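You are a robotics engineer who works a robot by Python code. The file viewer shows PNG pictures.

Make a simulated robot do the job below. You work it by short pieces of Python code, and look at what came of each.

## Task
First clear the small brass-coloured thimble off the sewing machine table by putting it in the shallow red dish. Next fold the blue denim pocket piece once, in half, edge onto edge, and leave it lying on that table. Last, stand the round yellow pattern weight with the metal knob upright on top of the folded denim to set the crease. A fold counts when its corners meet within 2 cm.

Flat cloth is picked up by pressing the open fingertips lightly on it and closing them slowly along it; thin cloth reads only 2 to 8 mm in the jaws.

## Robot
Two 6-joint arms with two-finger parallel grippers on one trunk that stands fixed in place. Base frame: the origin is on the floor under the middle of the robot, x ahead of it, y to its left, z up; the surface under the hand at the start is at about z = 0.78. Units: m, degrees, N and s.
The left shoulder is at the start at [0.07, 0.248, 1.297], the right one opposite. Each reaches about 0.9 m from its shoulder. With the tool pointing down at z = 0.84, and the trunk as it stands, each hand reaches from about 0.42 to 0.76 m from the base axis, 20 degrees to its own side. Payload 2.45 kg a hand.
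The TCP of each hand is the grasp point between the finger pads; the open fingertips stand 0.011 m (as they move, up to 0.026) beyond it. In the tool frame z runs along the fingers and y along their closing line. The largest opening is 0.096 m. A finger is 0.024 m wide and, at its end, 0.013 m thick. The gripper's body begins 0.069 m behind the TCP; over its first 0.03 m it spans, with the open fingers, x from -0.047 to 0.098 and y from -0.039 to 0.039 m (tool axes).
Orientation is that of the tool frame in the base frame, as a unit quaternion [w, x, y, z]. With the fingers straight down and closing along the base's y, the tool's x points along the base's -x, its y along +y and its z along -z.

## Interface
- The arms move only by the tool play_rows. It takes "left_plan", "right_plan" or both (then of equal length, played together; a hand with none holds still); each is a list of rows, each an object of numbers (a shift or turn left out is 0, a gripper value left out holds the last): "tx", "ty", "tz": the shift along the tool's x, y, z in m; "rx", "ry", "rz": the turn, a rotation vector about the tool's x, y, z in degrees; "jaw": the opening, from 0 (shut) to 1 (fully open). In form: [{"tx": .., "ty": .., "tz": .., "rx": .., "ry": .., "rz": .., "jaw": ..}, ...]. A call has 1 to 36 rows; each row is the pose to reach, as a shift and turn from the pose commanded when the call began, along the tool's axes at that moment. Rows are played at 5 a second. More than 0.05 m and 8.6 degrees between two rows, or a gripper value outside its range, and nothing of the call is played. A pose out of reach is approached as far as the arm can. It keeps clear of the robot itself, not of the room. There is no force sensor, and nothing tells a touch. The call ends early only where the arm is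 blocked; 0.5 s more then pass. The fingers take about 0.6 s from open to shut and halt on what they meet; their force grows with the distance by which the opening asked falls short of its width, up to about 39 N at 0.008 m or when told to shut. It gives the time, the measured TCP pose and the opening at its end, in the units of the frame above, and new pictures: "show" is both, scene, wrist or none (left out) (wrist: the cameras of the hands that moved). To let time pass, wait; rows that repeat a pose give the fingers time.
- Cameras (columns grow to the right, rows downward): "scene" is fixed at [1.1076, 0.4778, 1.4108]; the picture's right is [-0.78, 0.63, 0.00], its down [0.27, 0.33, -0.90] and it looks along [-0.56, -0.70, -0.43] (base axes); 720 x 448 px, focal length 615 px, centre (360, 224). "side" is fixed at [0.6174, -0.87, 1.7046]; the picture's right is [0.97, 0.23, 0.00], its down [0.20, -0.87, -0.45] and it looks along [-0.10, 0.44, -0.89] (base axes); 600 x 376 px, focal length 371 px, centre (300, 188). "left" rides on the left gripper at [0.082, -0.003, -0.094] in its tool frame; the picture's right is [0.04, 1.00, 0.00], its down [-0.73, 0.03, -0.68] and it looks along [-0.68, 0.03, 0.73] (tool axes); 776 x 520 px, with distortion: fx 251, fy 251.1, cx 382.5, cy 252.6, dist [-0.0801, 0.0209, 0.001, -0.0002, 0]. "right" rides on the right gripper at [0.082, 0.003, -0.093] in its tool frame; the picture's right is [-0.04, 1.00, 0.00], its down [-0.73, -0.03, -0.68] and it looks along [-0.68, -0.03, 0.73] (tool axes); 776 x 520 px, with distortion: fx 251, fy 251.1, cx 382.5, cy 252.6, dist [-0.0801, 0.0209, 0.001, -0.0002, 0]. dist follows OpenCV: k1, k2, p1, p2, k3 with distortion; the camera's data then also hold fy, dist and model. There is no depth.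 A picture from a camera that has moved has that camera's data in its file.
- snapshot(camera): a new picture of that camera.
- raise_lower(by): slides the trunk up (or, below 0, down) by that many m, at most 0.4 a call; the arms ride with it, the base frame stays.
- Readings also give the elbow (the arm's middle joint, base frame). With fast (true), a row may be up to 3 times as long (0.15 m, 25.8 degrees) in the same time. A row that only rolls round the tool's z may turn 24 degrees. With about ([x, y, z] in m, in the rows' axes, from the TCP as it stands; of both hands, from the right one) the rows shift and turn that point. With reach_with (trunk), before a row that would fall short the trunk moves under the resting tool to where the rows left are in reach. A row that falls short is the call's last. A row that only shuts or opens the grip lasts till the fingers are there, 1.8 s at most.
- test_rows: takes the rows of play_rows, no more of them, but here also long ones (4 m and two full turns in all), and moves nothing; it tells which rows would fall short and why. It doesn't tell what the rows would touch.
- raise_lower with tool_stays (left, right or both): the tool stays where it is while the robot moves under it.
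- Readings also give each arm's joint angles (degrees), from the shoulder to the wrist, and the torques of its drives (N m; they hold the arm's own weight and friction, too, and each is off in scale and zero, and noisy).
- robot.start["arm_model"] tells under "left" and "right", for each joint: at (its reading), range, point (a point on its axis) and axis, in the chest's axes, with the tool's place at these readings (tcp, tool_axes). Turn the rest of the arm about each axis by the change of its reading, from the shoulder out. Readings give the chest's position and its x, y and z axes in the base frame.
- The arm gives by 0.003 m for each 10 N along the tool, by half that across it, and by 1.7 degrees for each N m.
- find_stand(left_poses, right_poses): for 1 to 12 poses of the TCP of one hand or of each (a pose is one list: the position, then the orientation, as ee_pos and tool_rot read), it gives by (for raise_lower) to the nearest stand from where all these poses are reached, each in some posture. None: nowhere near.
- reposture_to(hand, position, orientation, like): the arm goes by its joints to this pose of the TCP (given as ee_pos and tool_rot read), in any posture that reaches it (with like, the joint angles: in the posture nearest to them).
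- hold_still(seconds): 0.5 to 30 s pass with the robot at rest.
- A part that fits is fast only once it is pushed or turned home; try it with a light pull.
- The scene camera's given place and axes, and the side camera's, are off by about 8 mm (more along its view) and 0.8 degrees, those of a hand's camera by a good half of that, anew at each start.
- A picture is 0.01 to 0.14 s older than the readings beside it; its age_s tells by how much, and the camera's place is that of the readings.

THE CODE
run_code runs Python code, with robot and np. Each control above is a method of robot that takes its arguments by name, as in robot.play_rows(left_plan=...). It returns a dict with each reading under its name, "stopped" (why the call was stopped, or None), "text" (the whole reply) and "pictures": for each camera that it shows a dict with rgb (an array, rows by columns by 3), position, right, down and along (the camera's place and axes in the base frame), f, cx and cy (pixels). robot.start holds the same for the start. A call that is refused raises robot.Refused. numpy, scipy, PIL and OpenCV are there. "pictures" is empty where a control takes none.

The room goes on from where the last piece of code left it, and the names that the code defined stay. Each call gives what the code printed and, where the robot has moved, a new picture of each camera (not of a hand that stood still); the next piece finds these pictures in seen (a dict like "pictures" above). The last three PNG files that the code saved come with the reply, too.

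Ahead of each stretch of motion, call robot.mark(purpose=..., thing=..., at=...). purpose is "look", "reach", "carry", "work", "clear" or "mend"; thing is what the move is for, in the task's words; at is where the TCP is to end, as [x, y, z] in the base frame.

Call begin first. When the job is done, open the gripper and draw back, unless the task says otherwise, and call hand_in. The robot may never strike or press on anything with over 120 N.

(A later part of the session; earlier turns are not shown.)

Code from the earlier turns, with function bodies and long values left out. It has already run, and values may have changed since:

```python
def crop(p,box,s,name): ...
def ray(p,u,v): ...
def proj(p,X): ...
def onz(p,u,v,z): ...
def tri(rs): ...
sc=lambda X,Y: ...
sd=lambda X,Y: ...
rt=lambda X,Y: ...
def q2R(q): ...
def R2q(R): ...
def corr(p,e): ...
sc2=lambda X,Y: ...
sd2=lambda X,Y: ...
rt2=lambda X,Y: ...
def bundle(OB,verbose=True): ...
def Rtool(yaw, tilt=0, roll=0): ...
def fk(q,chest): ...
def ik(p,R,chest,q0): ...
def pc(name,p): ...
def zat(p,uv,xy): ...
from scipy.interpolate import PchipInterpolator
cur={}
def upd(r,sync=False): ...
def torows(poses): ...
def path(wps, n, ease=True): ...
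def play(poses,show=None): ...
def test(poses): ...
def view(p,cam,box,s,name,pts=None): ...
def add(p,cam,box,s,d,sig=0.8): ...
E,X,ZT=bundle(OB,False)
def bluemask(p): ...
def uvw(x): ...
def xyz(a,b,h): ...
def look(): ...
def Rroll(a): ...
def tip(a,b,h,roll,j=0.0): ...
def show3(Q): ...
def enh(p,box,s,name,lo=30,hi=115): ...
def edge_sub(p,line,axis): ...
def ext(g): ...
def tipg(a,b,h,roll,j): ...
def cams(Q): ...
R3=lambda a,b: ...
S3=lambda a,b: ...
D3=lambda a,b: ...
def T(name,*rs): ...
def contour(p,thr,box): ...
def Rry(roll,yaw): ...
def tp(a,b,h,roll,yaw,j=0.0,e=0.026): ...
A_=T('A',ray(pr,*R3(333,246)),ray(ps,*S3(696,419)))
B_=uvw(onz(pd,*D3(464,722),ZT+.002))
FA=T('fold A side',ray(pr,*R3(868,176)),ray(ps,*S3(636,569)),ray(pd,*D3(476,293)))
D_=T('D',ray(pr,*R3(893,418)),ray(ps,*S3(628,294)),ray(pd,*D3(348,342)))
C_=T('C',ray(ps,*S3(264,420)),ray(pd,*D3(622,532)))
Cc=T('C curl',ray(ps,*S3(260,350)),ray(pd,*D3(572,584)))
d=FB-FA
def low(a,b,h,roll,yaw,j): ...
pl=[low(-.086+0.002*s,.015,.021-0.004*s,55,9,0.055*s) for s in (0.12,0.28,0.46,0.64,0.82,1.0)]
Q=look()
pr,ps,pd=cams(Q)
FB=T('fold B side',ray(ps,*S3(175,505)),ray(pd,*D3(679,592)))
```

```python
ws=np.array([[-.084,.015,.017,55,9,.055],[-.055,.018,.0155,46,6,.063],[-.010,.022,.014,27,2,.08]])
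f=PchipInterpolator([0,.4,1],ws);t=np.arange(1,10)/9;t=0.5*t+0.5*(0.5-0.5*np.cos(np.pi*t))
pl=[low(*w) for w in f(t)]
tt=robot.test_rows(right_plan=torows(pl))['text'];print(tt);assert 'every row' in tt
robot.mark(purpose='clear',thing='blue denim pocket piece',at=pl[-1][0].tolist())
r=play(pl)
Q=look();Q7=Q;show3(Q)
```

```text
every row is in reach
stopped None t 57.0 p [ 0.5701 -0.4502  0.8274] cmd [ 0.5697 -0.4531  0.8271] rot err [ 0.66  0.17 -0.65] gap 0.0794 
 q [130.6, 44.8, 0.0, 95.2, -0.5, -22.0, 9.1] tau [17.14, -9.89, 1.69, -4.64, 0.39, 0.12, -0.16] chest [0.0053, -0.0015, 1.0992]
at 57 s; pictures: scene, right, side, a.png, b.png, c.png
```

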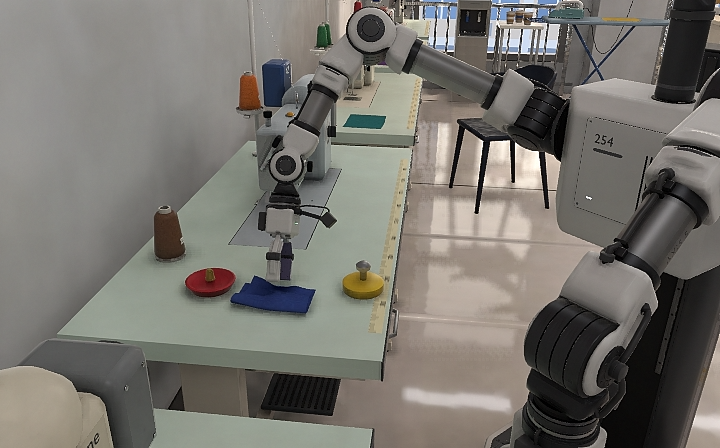

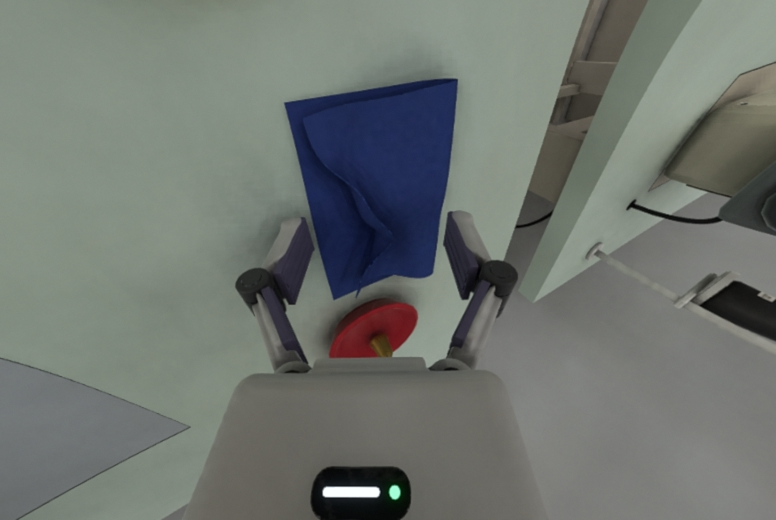

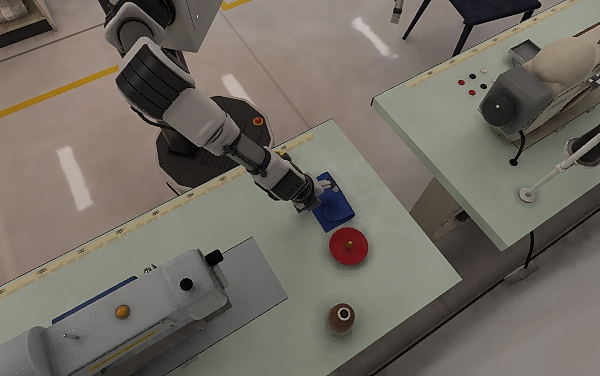

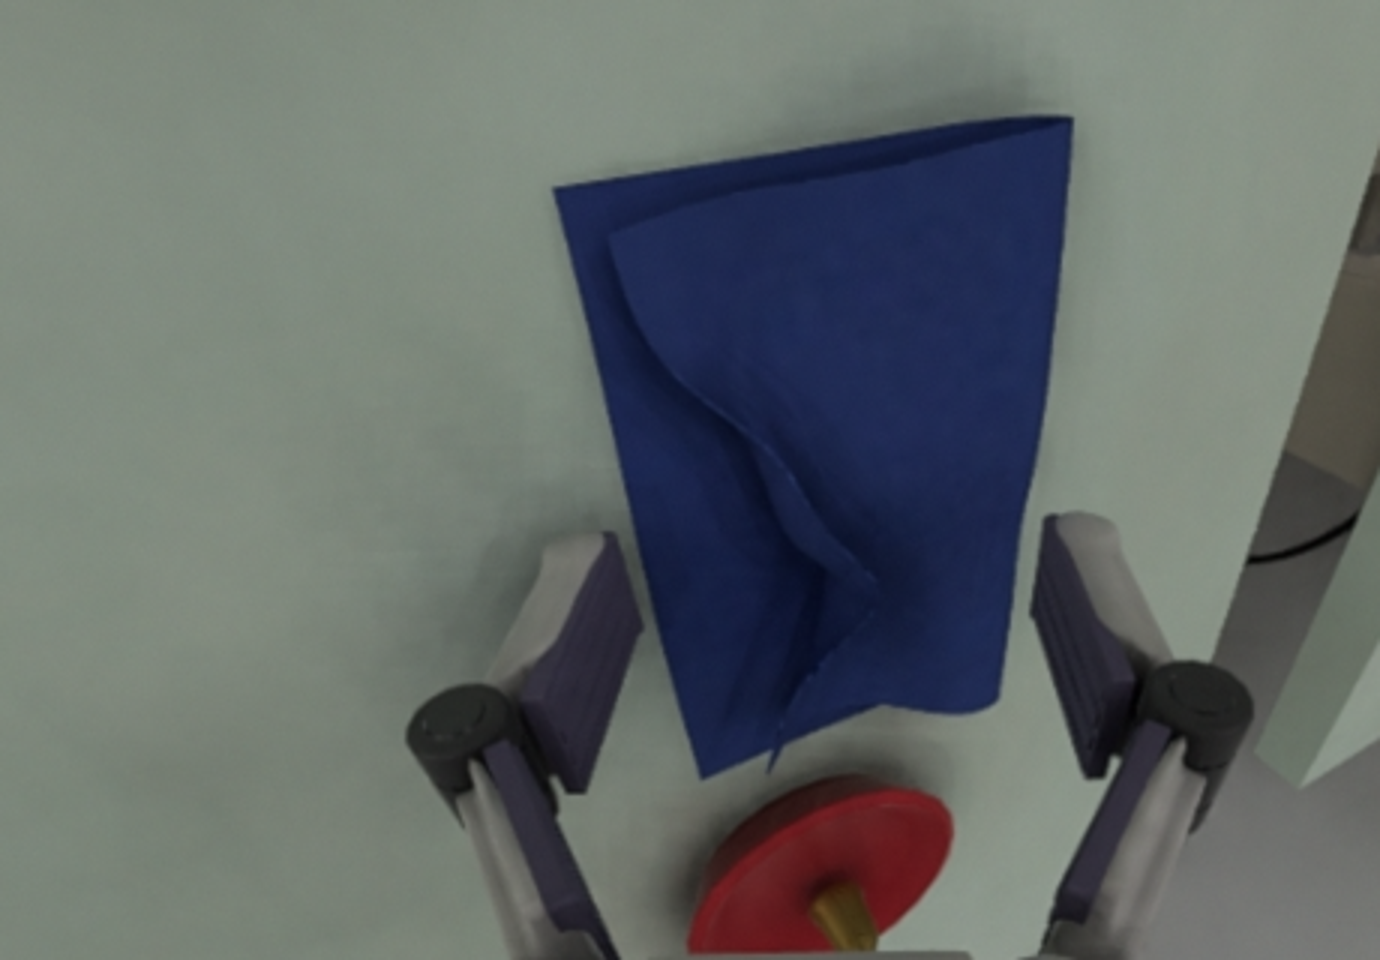

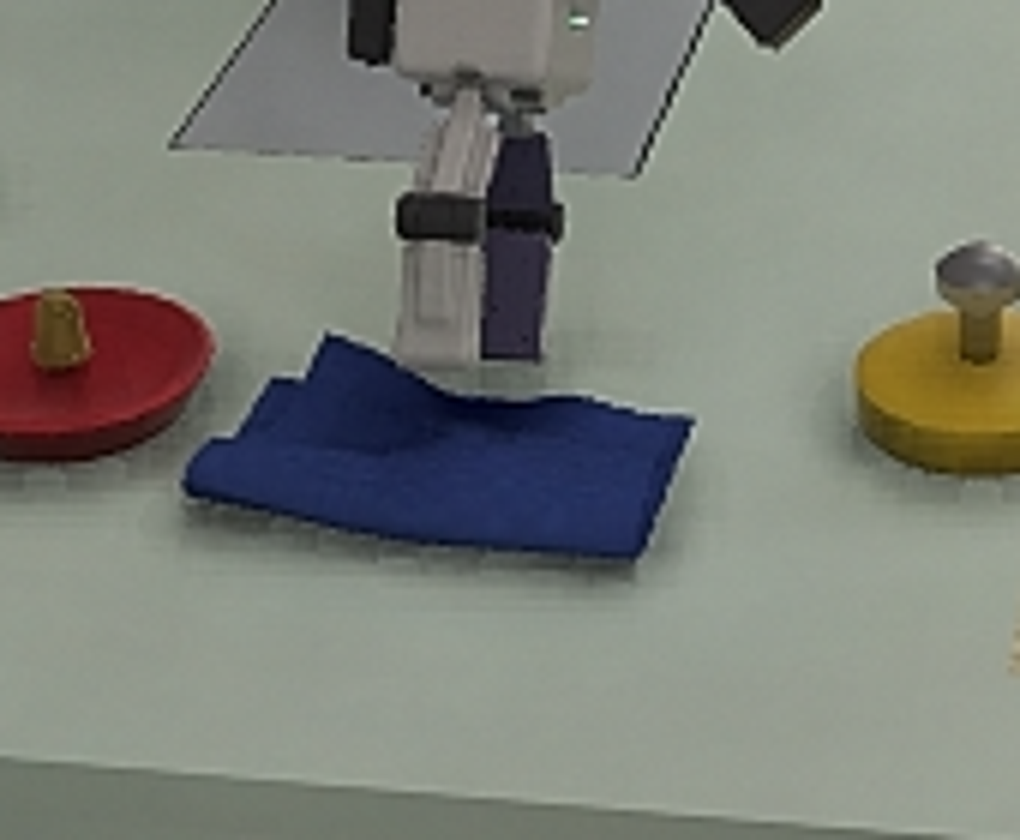

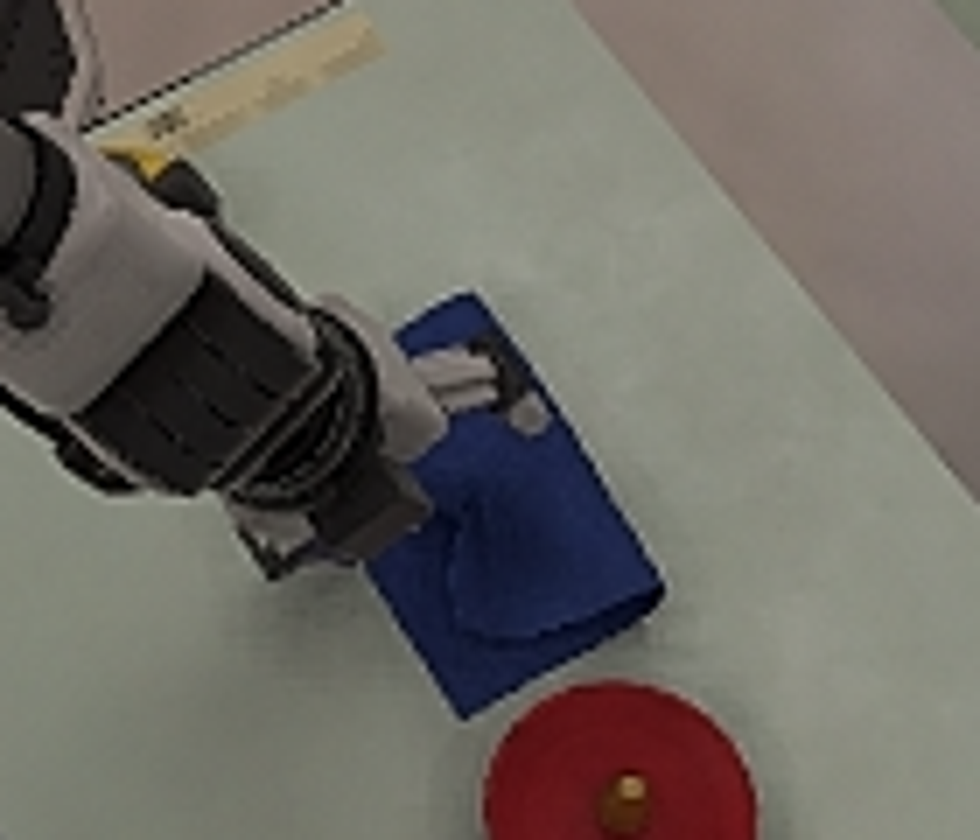

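```python
pr,ps,pd=cams(Q)
A_=T('A',ray(pr,*R3(553,188)),ray(ps,*S3(696,419)))
B_=T('B',ray(pr,*R3(702,779)),ray(ps,*S3(271,379)),ray(pd,*D3(464,722)))
D_=T('D',ray(pr,*R3(609,237)),ray(ps,*S3(655,416)))
C_=T('C',ray(pr,*R3(769,774)),ray(ps,*S3(327,333)),ray(pd,*D3(454,615)))
FA=T('fold A side',ray(pr,*R3(1073,119)),ray(ps,*S3(638,558)),ray(pd,*D3(472,292)))
FB=T('fold B side',ray(pr,*R3(998,700)),ray(ps,*S3(183,483)),ray(pd,*D3(666,590)))
cs_=contour(Q['scene'],0.2,(225,262,325,322));cs_=cs_[(cs_[:,1]<291)&(cs_[:,0]>254)&(cs_[:,0]<310)]
sr=[ray(ps,*t) for t in cs_[::2]]
for t in[(630,305),(680,380),(750,435),(795,480),(835,540),(876,582),(870,615),(815,670),(785,720)]:
    rr=ray(pr,*R3(*t));c_=[tri([rr,s]) for s in sr];e=np.array([x[1][0] for x in c_]);k=e.argmin()
    print(t,uvw(c_[k][0]),e[k])
for s_ in(-1,1):print('finger',s_,uvw(cur['p']+cur['R']@[0,s_*.04,ext(.08)+.001]))
enh(Q['right'],(275,70,470,310),4,'a.png',25,95)
enh(Q['scene'],(225,262,325,322),12,'b.png',20,110)
enh(Q['side'],(300,165,365,240),14,'c.png',15,110)
```

```text
A [-0.0197 -0.0487  0.0005] [0.0, 0.0]
B [-0.0199  0.0998  0.0002] [0.0006, 0.0003, 0.0005]
D [-0.0266 -0.0388  0.004 ] [0.0023, 0.0023]
C [-0.0318  0.0721  0.0286] [0.0006, 0.0019, 0.0022]
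fold A side [-0.115  -0.053   0.0079] [0.002, 0.0012, 0.0019]
fold B side [-0.11    0.0962  0.0157] [0.0018, 0.0016, 0.001]
(630, 305) [-0.0272 -0.0304  0.005 ] 0.0002
(680, 380) [-0.0321 -0.0178  0.011 ] 0.0
(750, 435) [-0.0416 -0.0076  0.0177] 0.0
(795, 480) [-0.0491  0.0032  0.019 ] 0.0001
(835, 540) [-0.0556  0.0178  0.0222] 0.0001
(876, 582) [-0.0618  0.0266  0.0283] 0.0001
(870, 615) [-0.0593  0.0333  0.0302] 0.0001
(815, 670) [-0.0466  0.0461  0.0279] 0.0002
(785, 720) [-0.0384  0.0585  0.0271] 0.0001
finger -1 [-0.0129  0.0194  0.0133]
finger 1 [-0.0839  0.0181  0.05  ]
at 57 s; pictures: a.png, b.png, c.png
```

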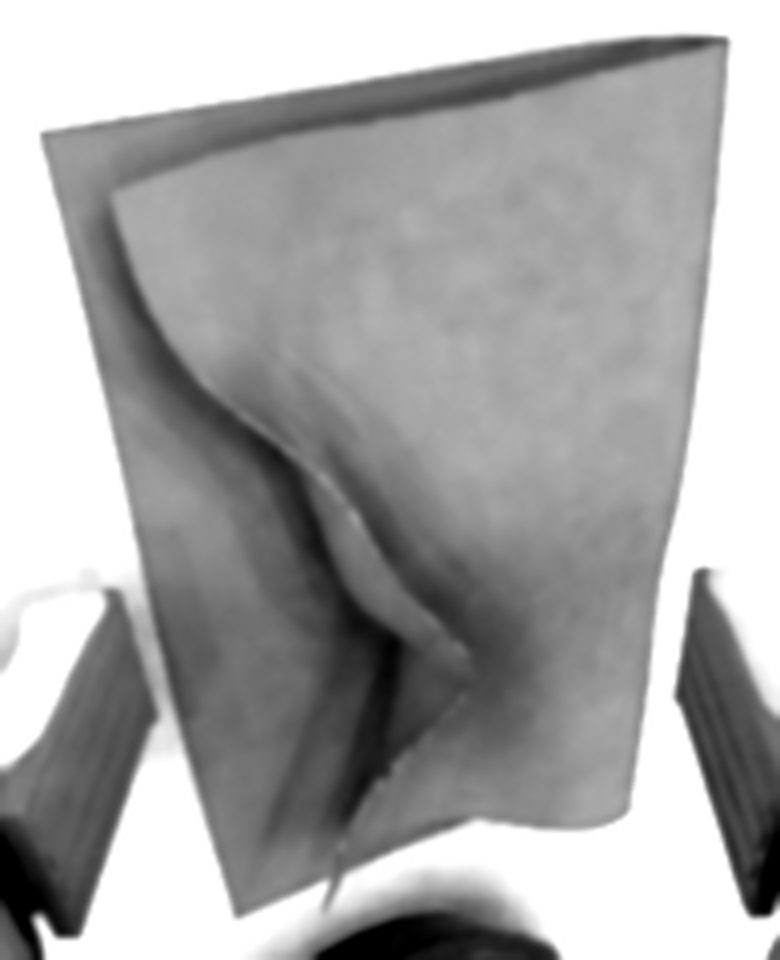

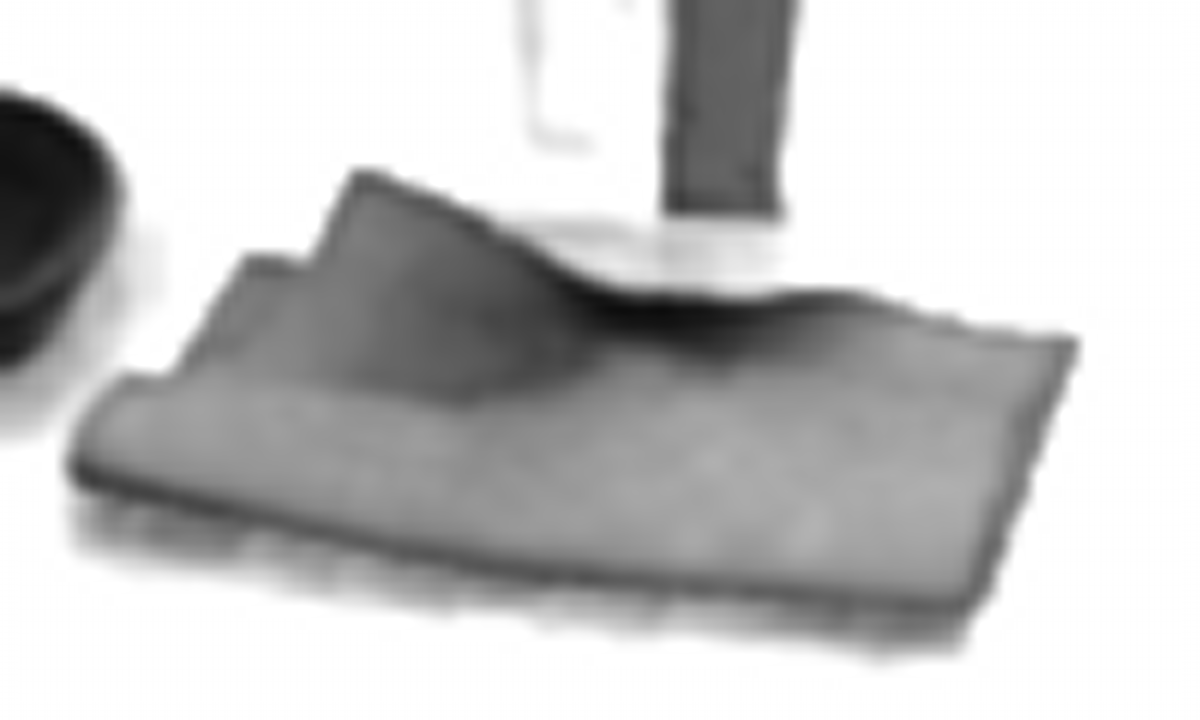

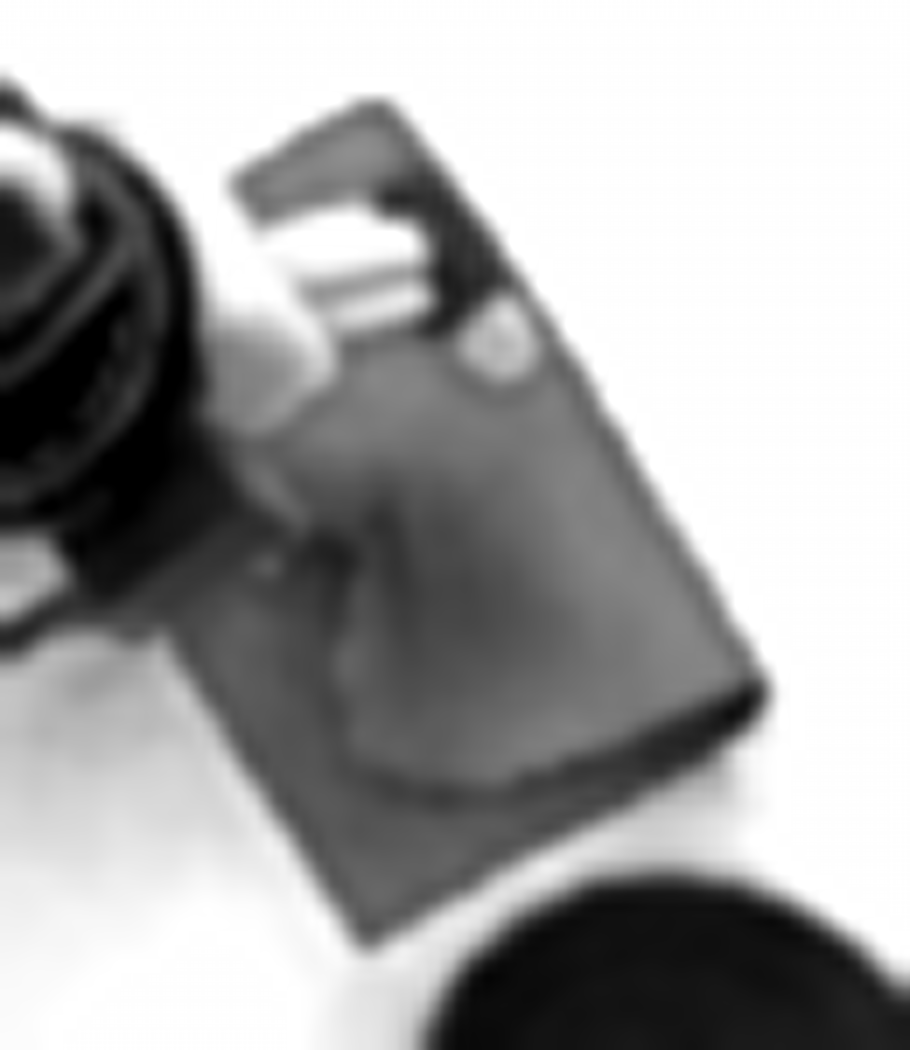

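```python
cur['cp']=cur['p'].copy()
def rear(a,b,h,roll,yaw,j):
    R=Rry(roll,yaw);return (xyz(a,b,h)-R[:,1]*j/2-R[:,2]*(ext(j)+0.0005),R,j)
ws=np.array([[-.0839,.0181,.05,27,2,.08],[-.086,.028,.029,12,1,.078],[-.075,.031,.020,4,0,.074],[-.055,.036,.017,0,0,.066],[-.038,.041,.011,0,0,.06],[-.026,.044,.0045,0,0,.06]])
f=PchipInterpolator([0,.3,.45,.63,.81,1],ws);t=np.arange(1,16)/15
pl=[rear(*w) for w in f(t)]
print([round(float((p+R@[0,-j/2-0.013,ext(j)])[2]-ZT),4) for p,R,j in pl])
tt=robot.test_rows(right_plan=torows(pl))['text'];print(tt);assert 'every row' in tt
robot.mark(purpose='work',thing='blue denim pocket piece',at=pl[-1][0].tolist())
r=play(pl)
Q=look();Q8=Q;show3(Q)
for s_ in(-1,1):print('finger',s_,uvw(cur['p']+cur['R']@[0,s_*.03,ext(.06)+.0005]))
```

```text
[0.008, 0.0083, 0.009, 0.01, 0.0113, 0.0131, 0.0149, 0.0169, 0.0178, 0.0165, 0.0143, 0.0118, 0.0096, 0.0073, 0.005]
every row is in reach
stopped None t 60.5 p [ 0.5518 -0.4965  0.8067] cmd [ 0.5542 -0.498   0.8071] rot err [ 0.5   0.28 -0.4 ] gap 0.0605 
 q [124.6, 35.7, 0.0, 86.1, -32.0, -37.8, 44.1] tau [18.38, -8.08, 1.63, -5.83, 0.15, -0.03, -0.12] chest [0.0055, -0.0013, 1.0992]
finger -1 [0.0348 0.0408 0.0041]
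finger 1 [-0.0252  0.0413  0.0042]
at 61 s; pictures: scene, right, side, a.png, b.png, c.png
```

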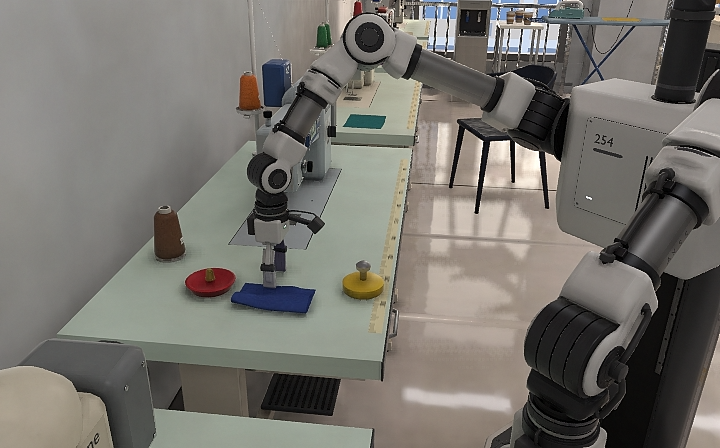

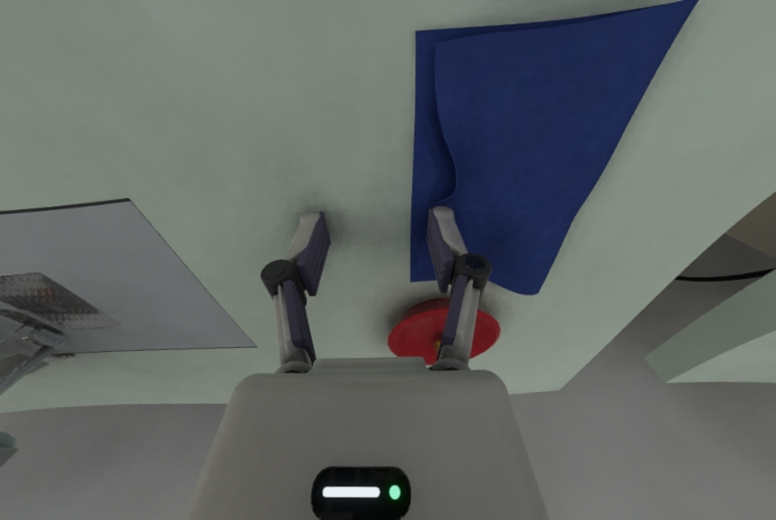

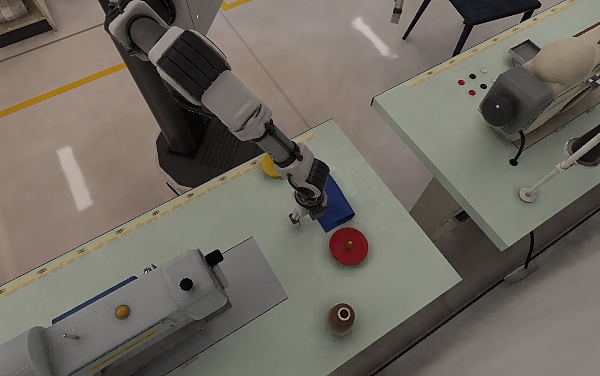

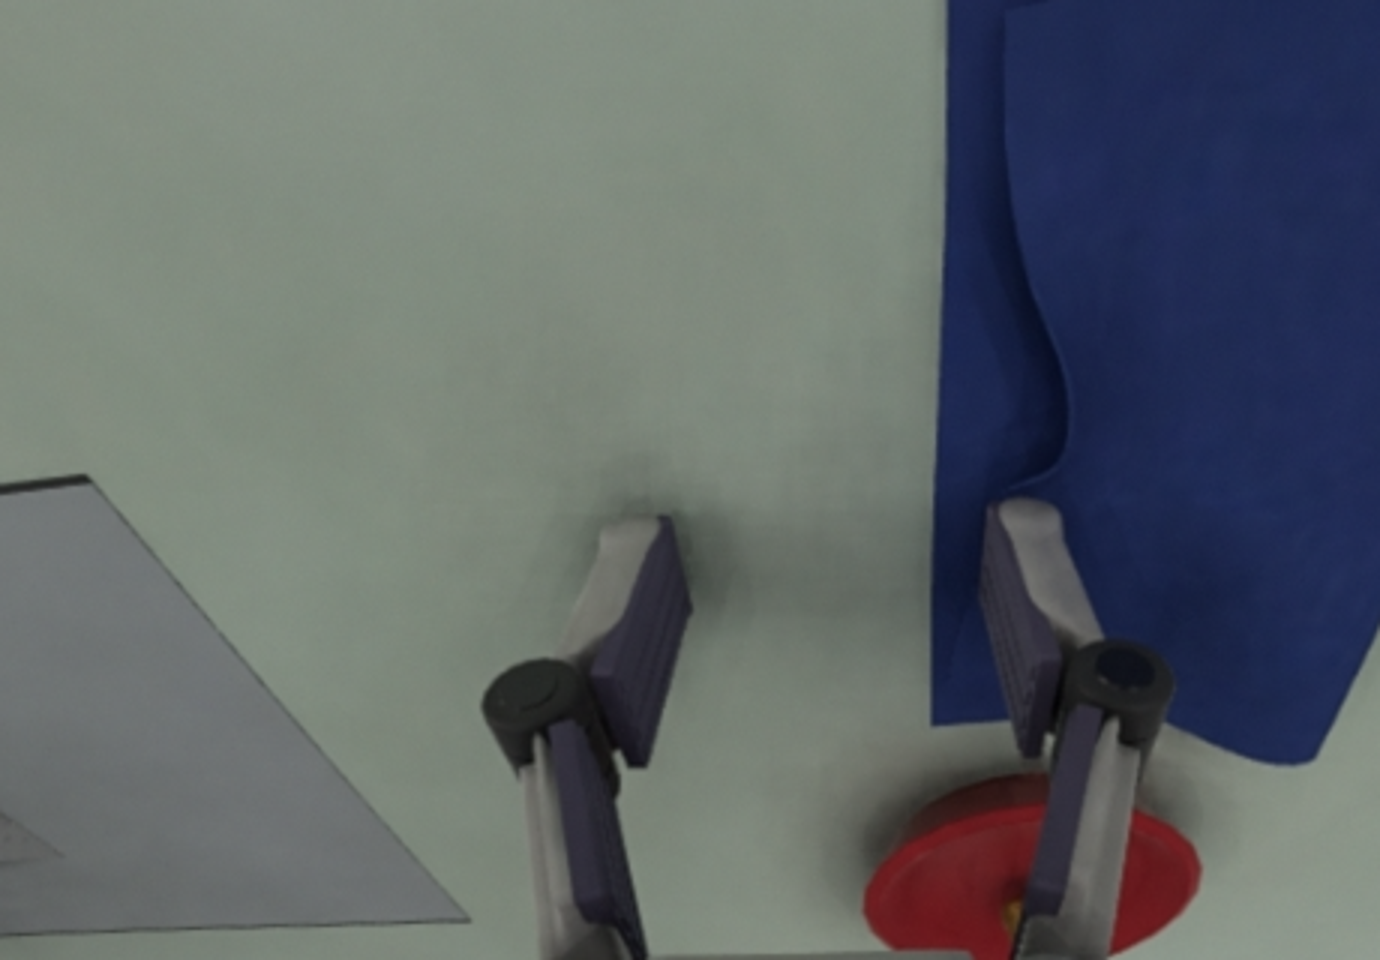

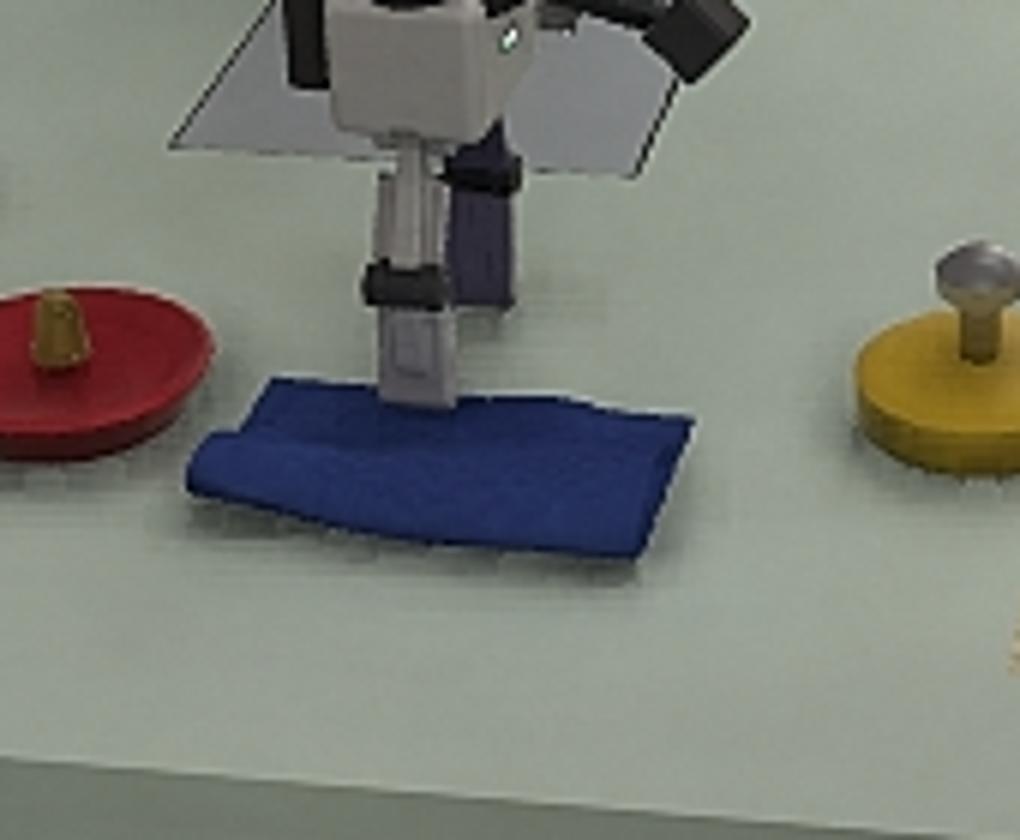

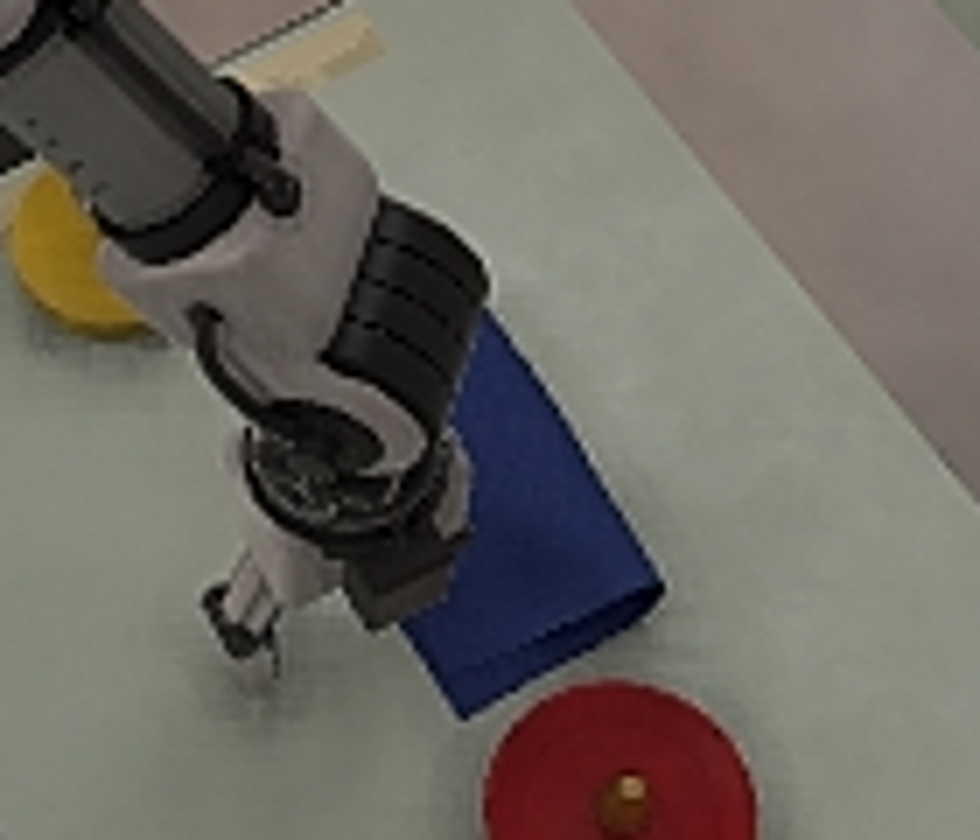

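```python
def avg(cam,n=6):
    ps_=[robot.snapshot(camera=cam)['pictures'][cam] for _ in range(n)]
    p=dict(ps_[0]);p['rgb']=np.mean([x['rgb'] for x in ps_],0);return p
Qa={c:avg(c) for c in('right','scene','side')}
enh(Qa['right'],(395,150,555,310),6,'a.png',25,85)
enh(Qa['scene'],(225,262,325,322),12,'b.png',30,100)
enh(Qa['side'],(305,190,365,240),18,'c.png',25,85)
pr,ps,pd=cams(Q)
print('A',uvw(onz(pr,415.5,30.5,ZT+.001)),'D',uvw(onz(pr,435,42,ZT+.003)),'B',uvw(onz(pr,*R3(931,726),ZT+.001)))
print('C side',uvw(onz(pd,*D3(444,678),ZT+.003)),'C wrist',uvw(onz(pr,*R3(945,684),ZT+.003)))
```

```text
A [-0.0167 -0.0491  0.001 ] D [-0.0241 -0.0452  0.003 ] B [-0.0171  0.0965  0.001 ]
C side [-0.021   0.0822  0.003 ] C wrist [-0.0198  0.0795  0.003 ]
at 61 s; pictures: a.png, b.png, c.png
```

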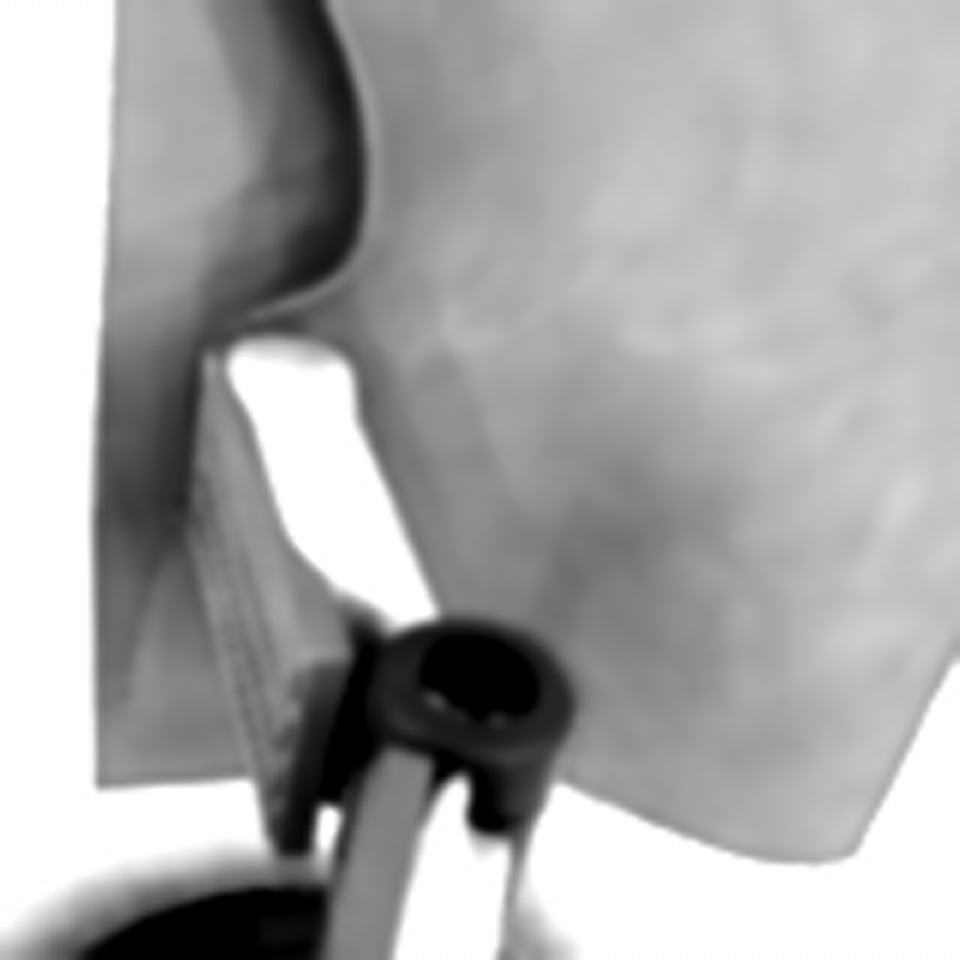

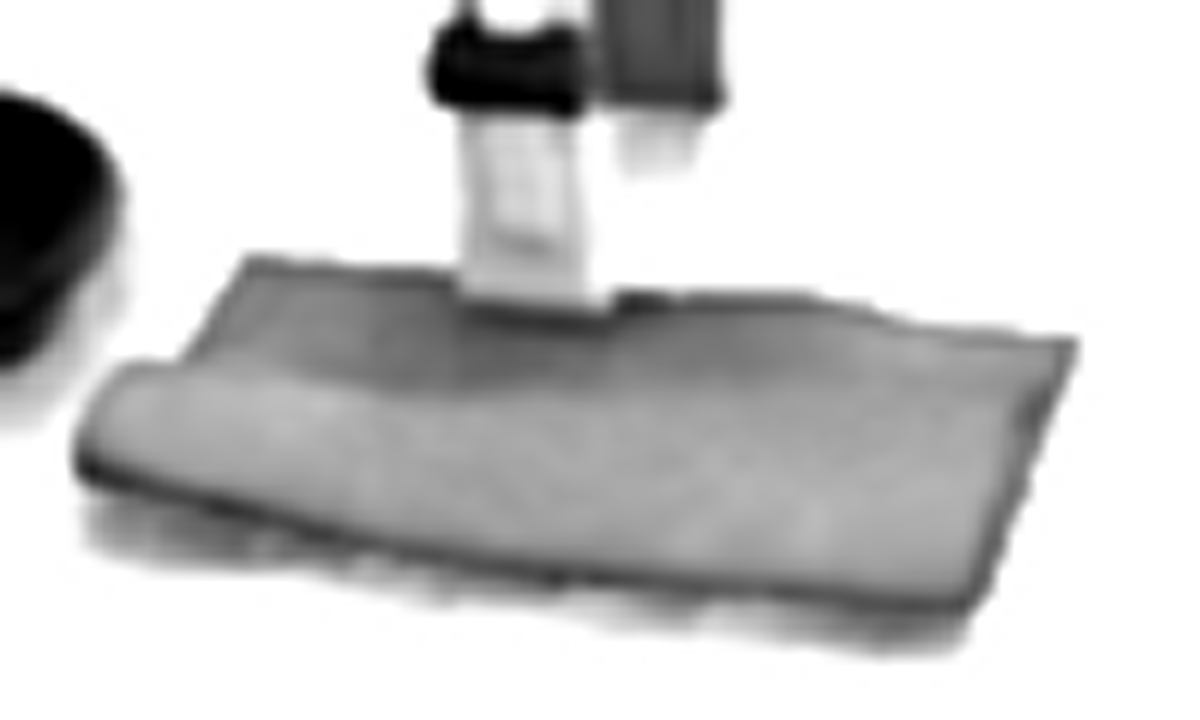

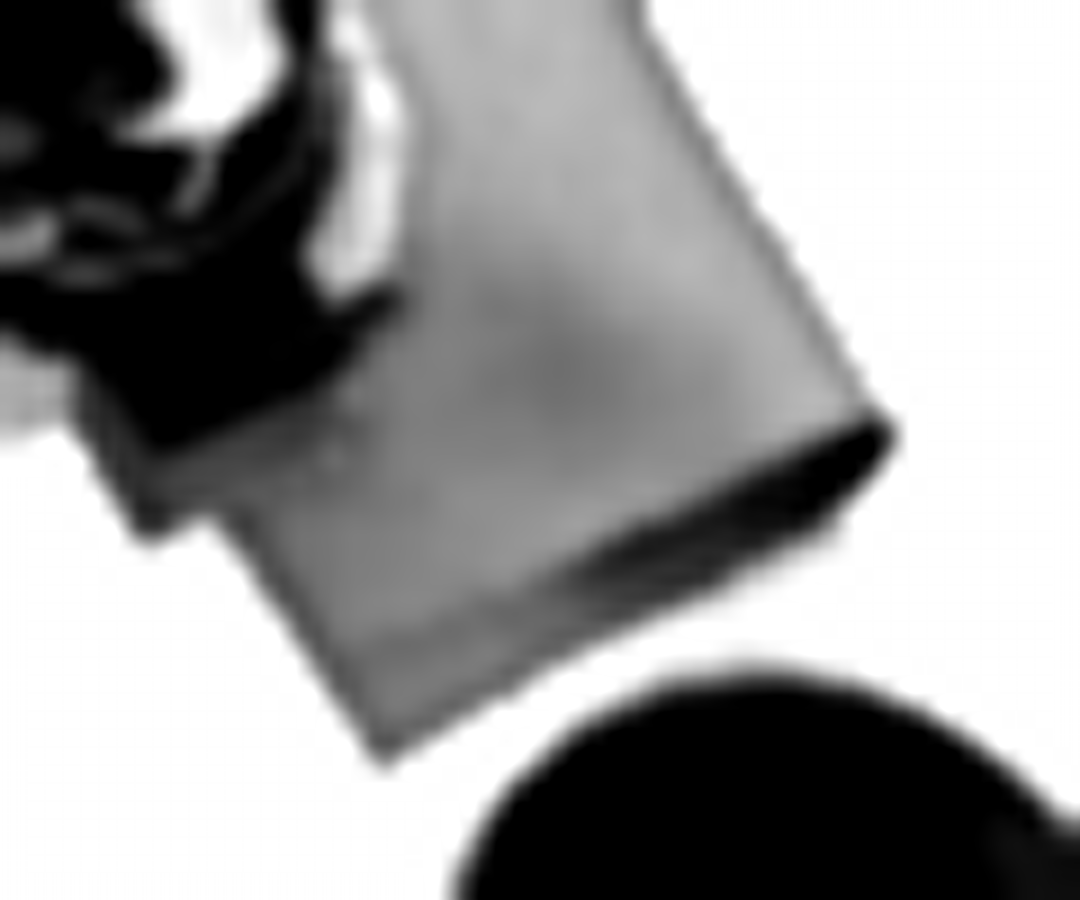

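```python
tau1=np.array(cur['r']['right_joint torques'])
pl=[rear(-.026,.044+db,h,0,0,.06) for db,h in((0.0005,.0035),(0.002,.003),(0.005,.003),(0.008,.003),(0.0105,.003),(0.012,.003))]
robot.mark(purpose='work',thing='blue denim pocket piece',at=pl[-1][0].tolist())
r=play(pl);print(np.array(r['right_joint torques'])-tau1)
for s_ in(-1,1):print('finger',s_,uvw(cur['p']+cur['R']@[0,s_*.03,ext(.06)+.0005]))
Q={c:avg(c,3) for c in('right','scene','side')};Q9=Q
enh(Q['right'],(395,10,555,310),4,'a.png',25,85)
enh(Q['scene'],(225,262,325,322),12,'b.png',30,100)
enh(Q['side'],(305,190,365,240),18,'c.png',25,85)
```

```text
stopped None t 62.2 p [ 0.5602 -0.5062  0.806 ] cmd [ 0.5623 -0.5069  0.8056] rot err [ 0.5   0.28 -0.4 ] gap 0.0605 
 q [123.1, 35.7, 0.0, 82.9, -29.8, -39.0, 41.3] tau [19.35, -7.08, 1.44, -5.68, 0.11, -0.01, -0.13] chest [0.0051, -0.0022, 1.0986]
[ 0.97  1.   -0.19  0.15 -0.04  0.02 -0.01]
finger -1 [0.035  0.0537 0.0034]
finger 1 [-0.025   0.0541  0.0035]
at 62 s; pictures: scene, right, side, a.png, b.png, c.png
```

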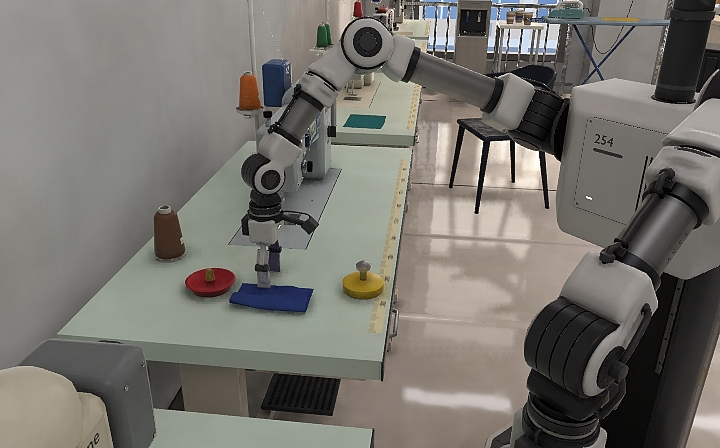

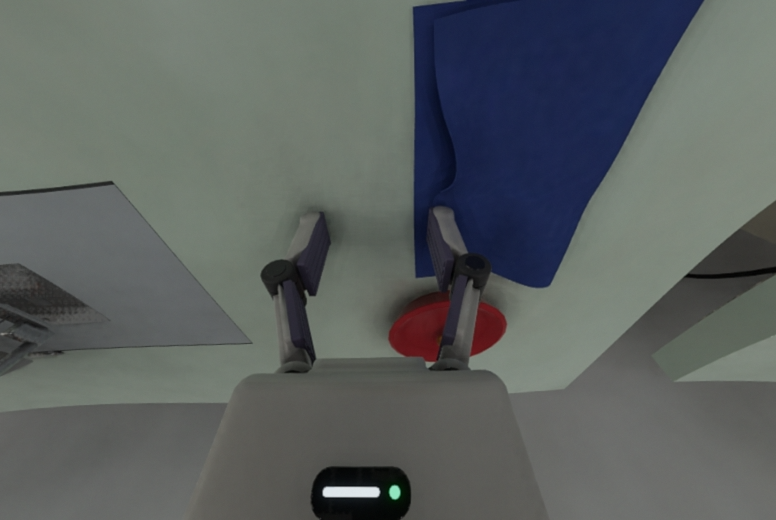

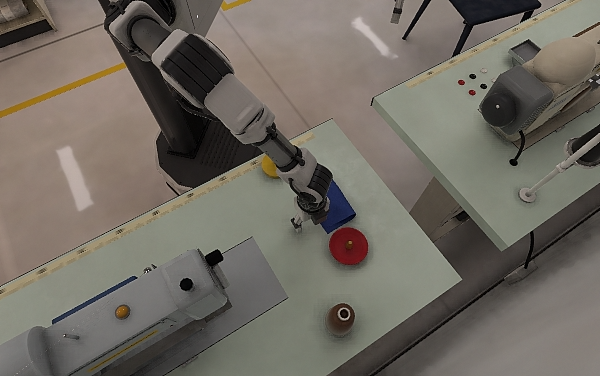

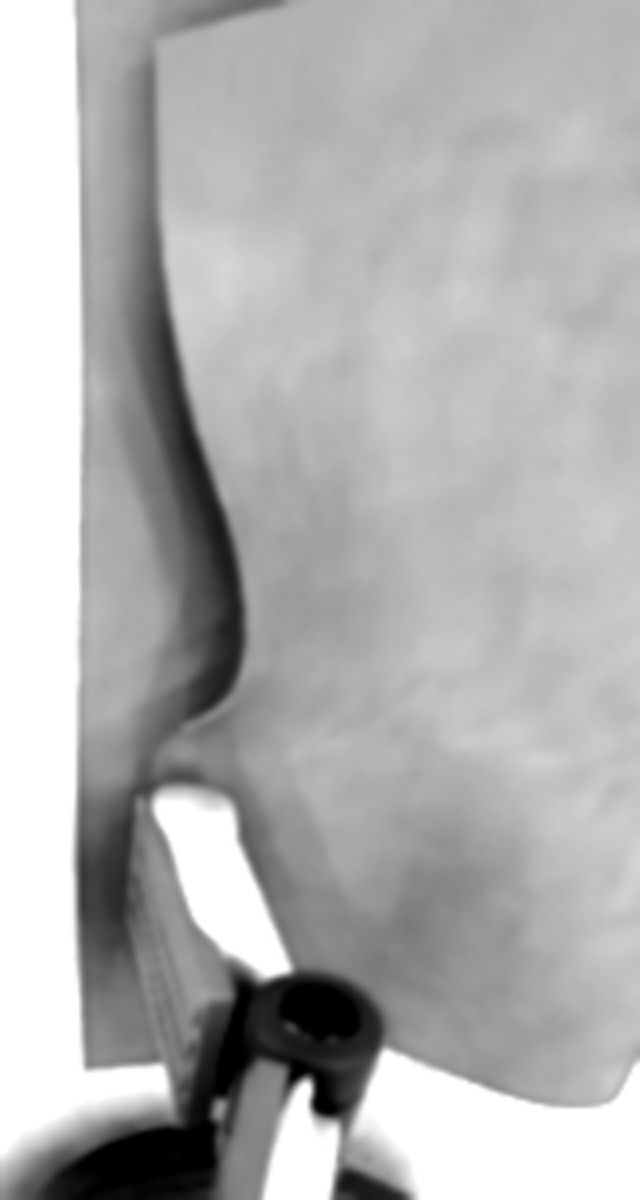

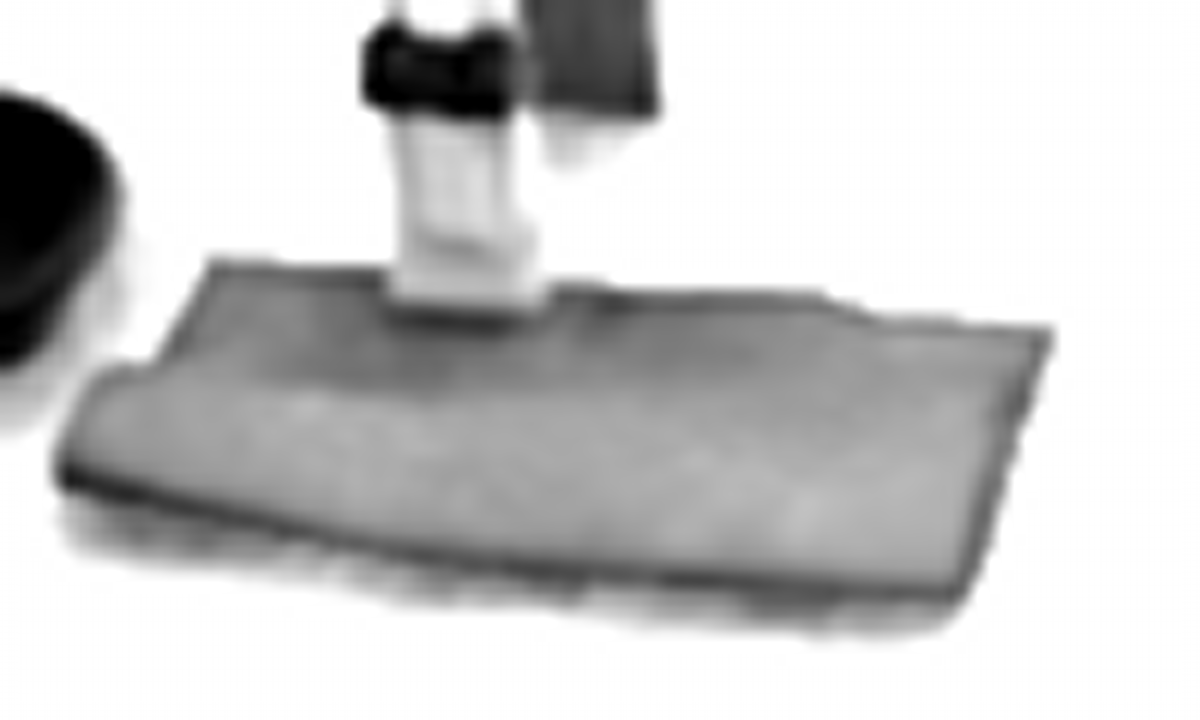

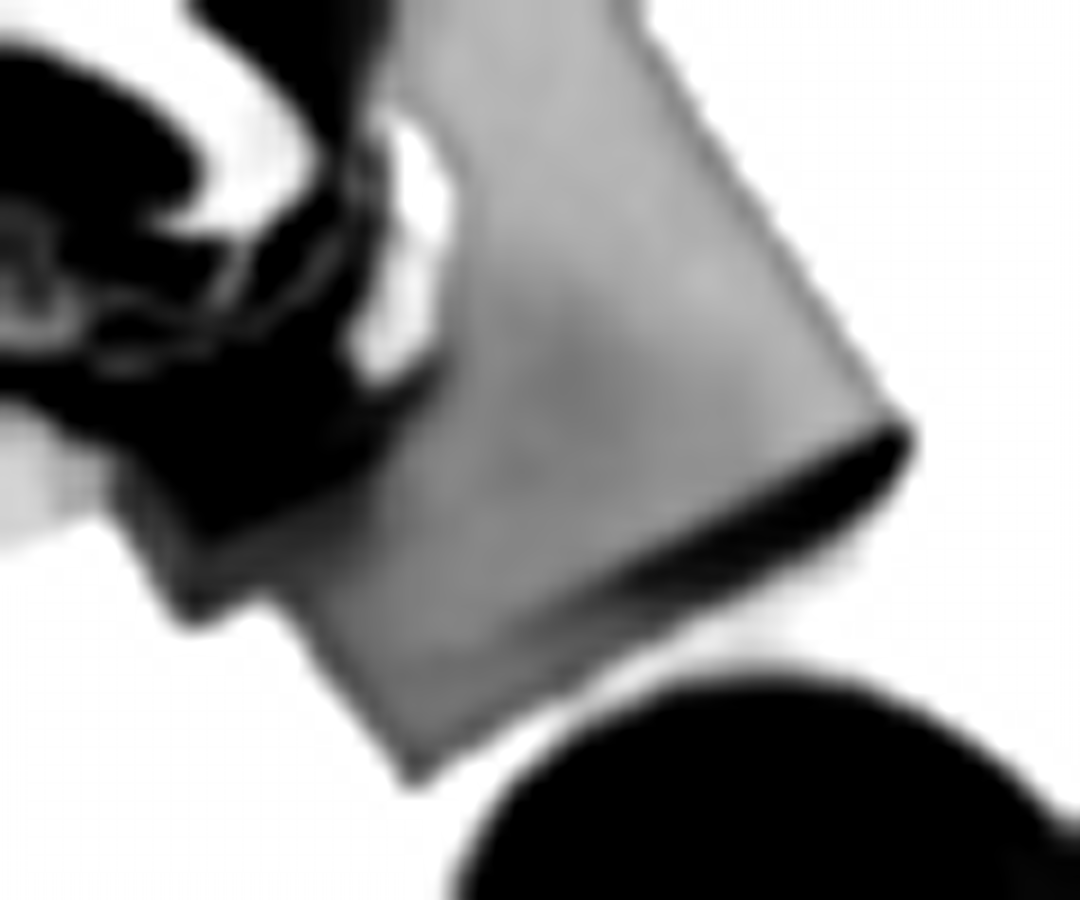

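```python
pl=path([rear(-.026,.054,.018,0,0,.06),rear(-.026,.035,.034,0,0,.06),rear(-.026,.012,.038,0,0,.06)],7)
robot.mark(purpose='clear',thing='blue denim pocket piece',at=pl[-1][0].tolist())
r=play(pl)
Q={c:avg(c,3) for c in('right','scene','side')};Q10=Q
enh(Q['right'],(380,80,560,310),5,'a.png',25,85)
enh(Q['scene'],(225,262,325,322),12,'b.png',30,100)
enh(Q['side'],(305,190,365,240),18,'c.png',25,85)
```

```text
stopped None t 63.8 p [ 0.5313 -0.4745  0.841 ] cmd [ 0.5328 -0.4742  0.8406] rot err [ 0.45  0.17 -0.4 ] gap 0.0605 
 q [132.2, 36.5, 0.0, 94.8, -39.6, -38.4, 52.5] tau [17.58, -9.04, 1.4, -5.94, 0.25, -0.04, -0.24] chest [0.0047, -0.002, 1.0986]
at 64 s; pictures: scene, right, side, a.png, b.png, c.png
```

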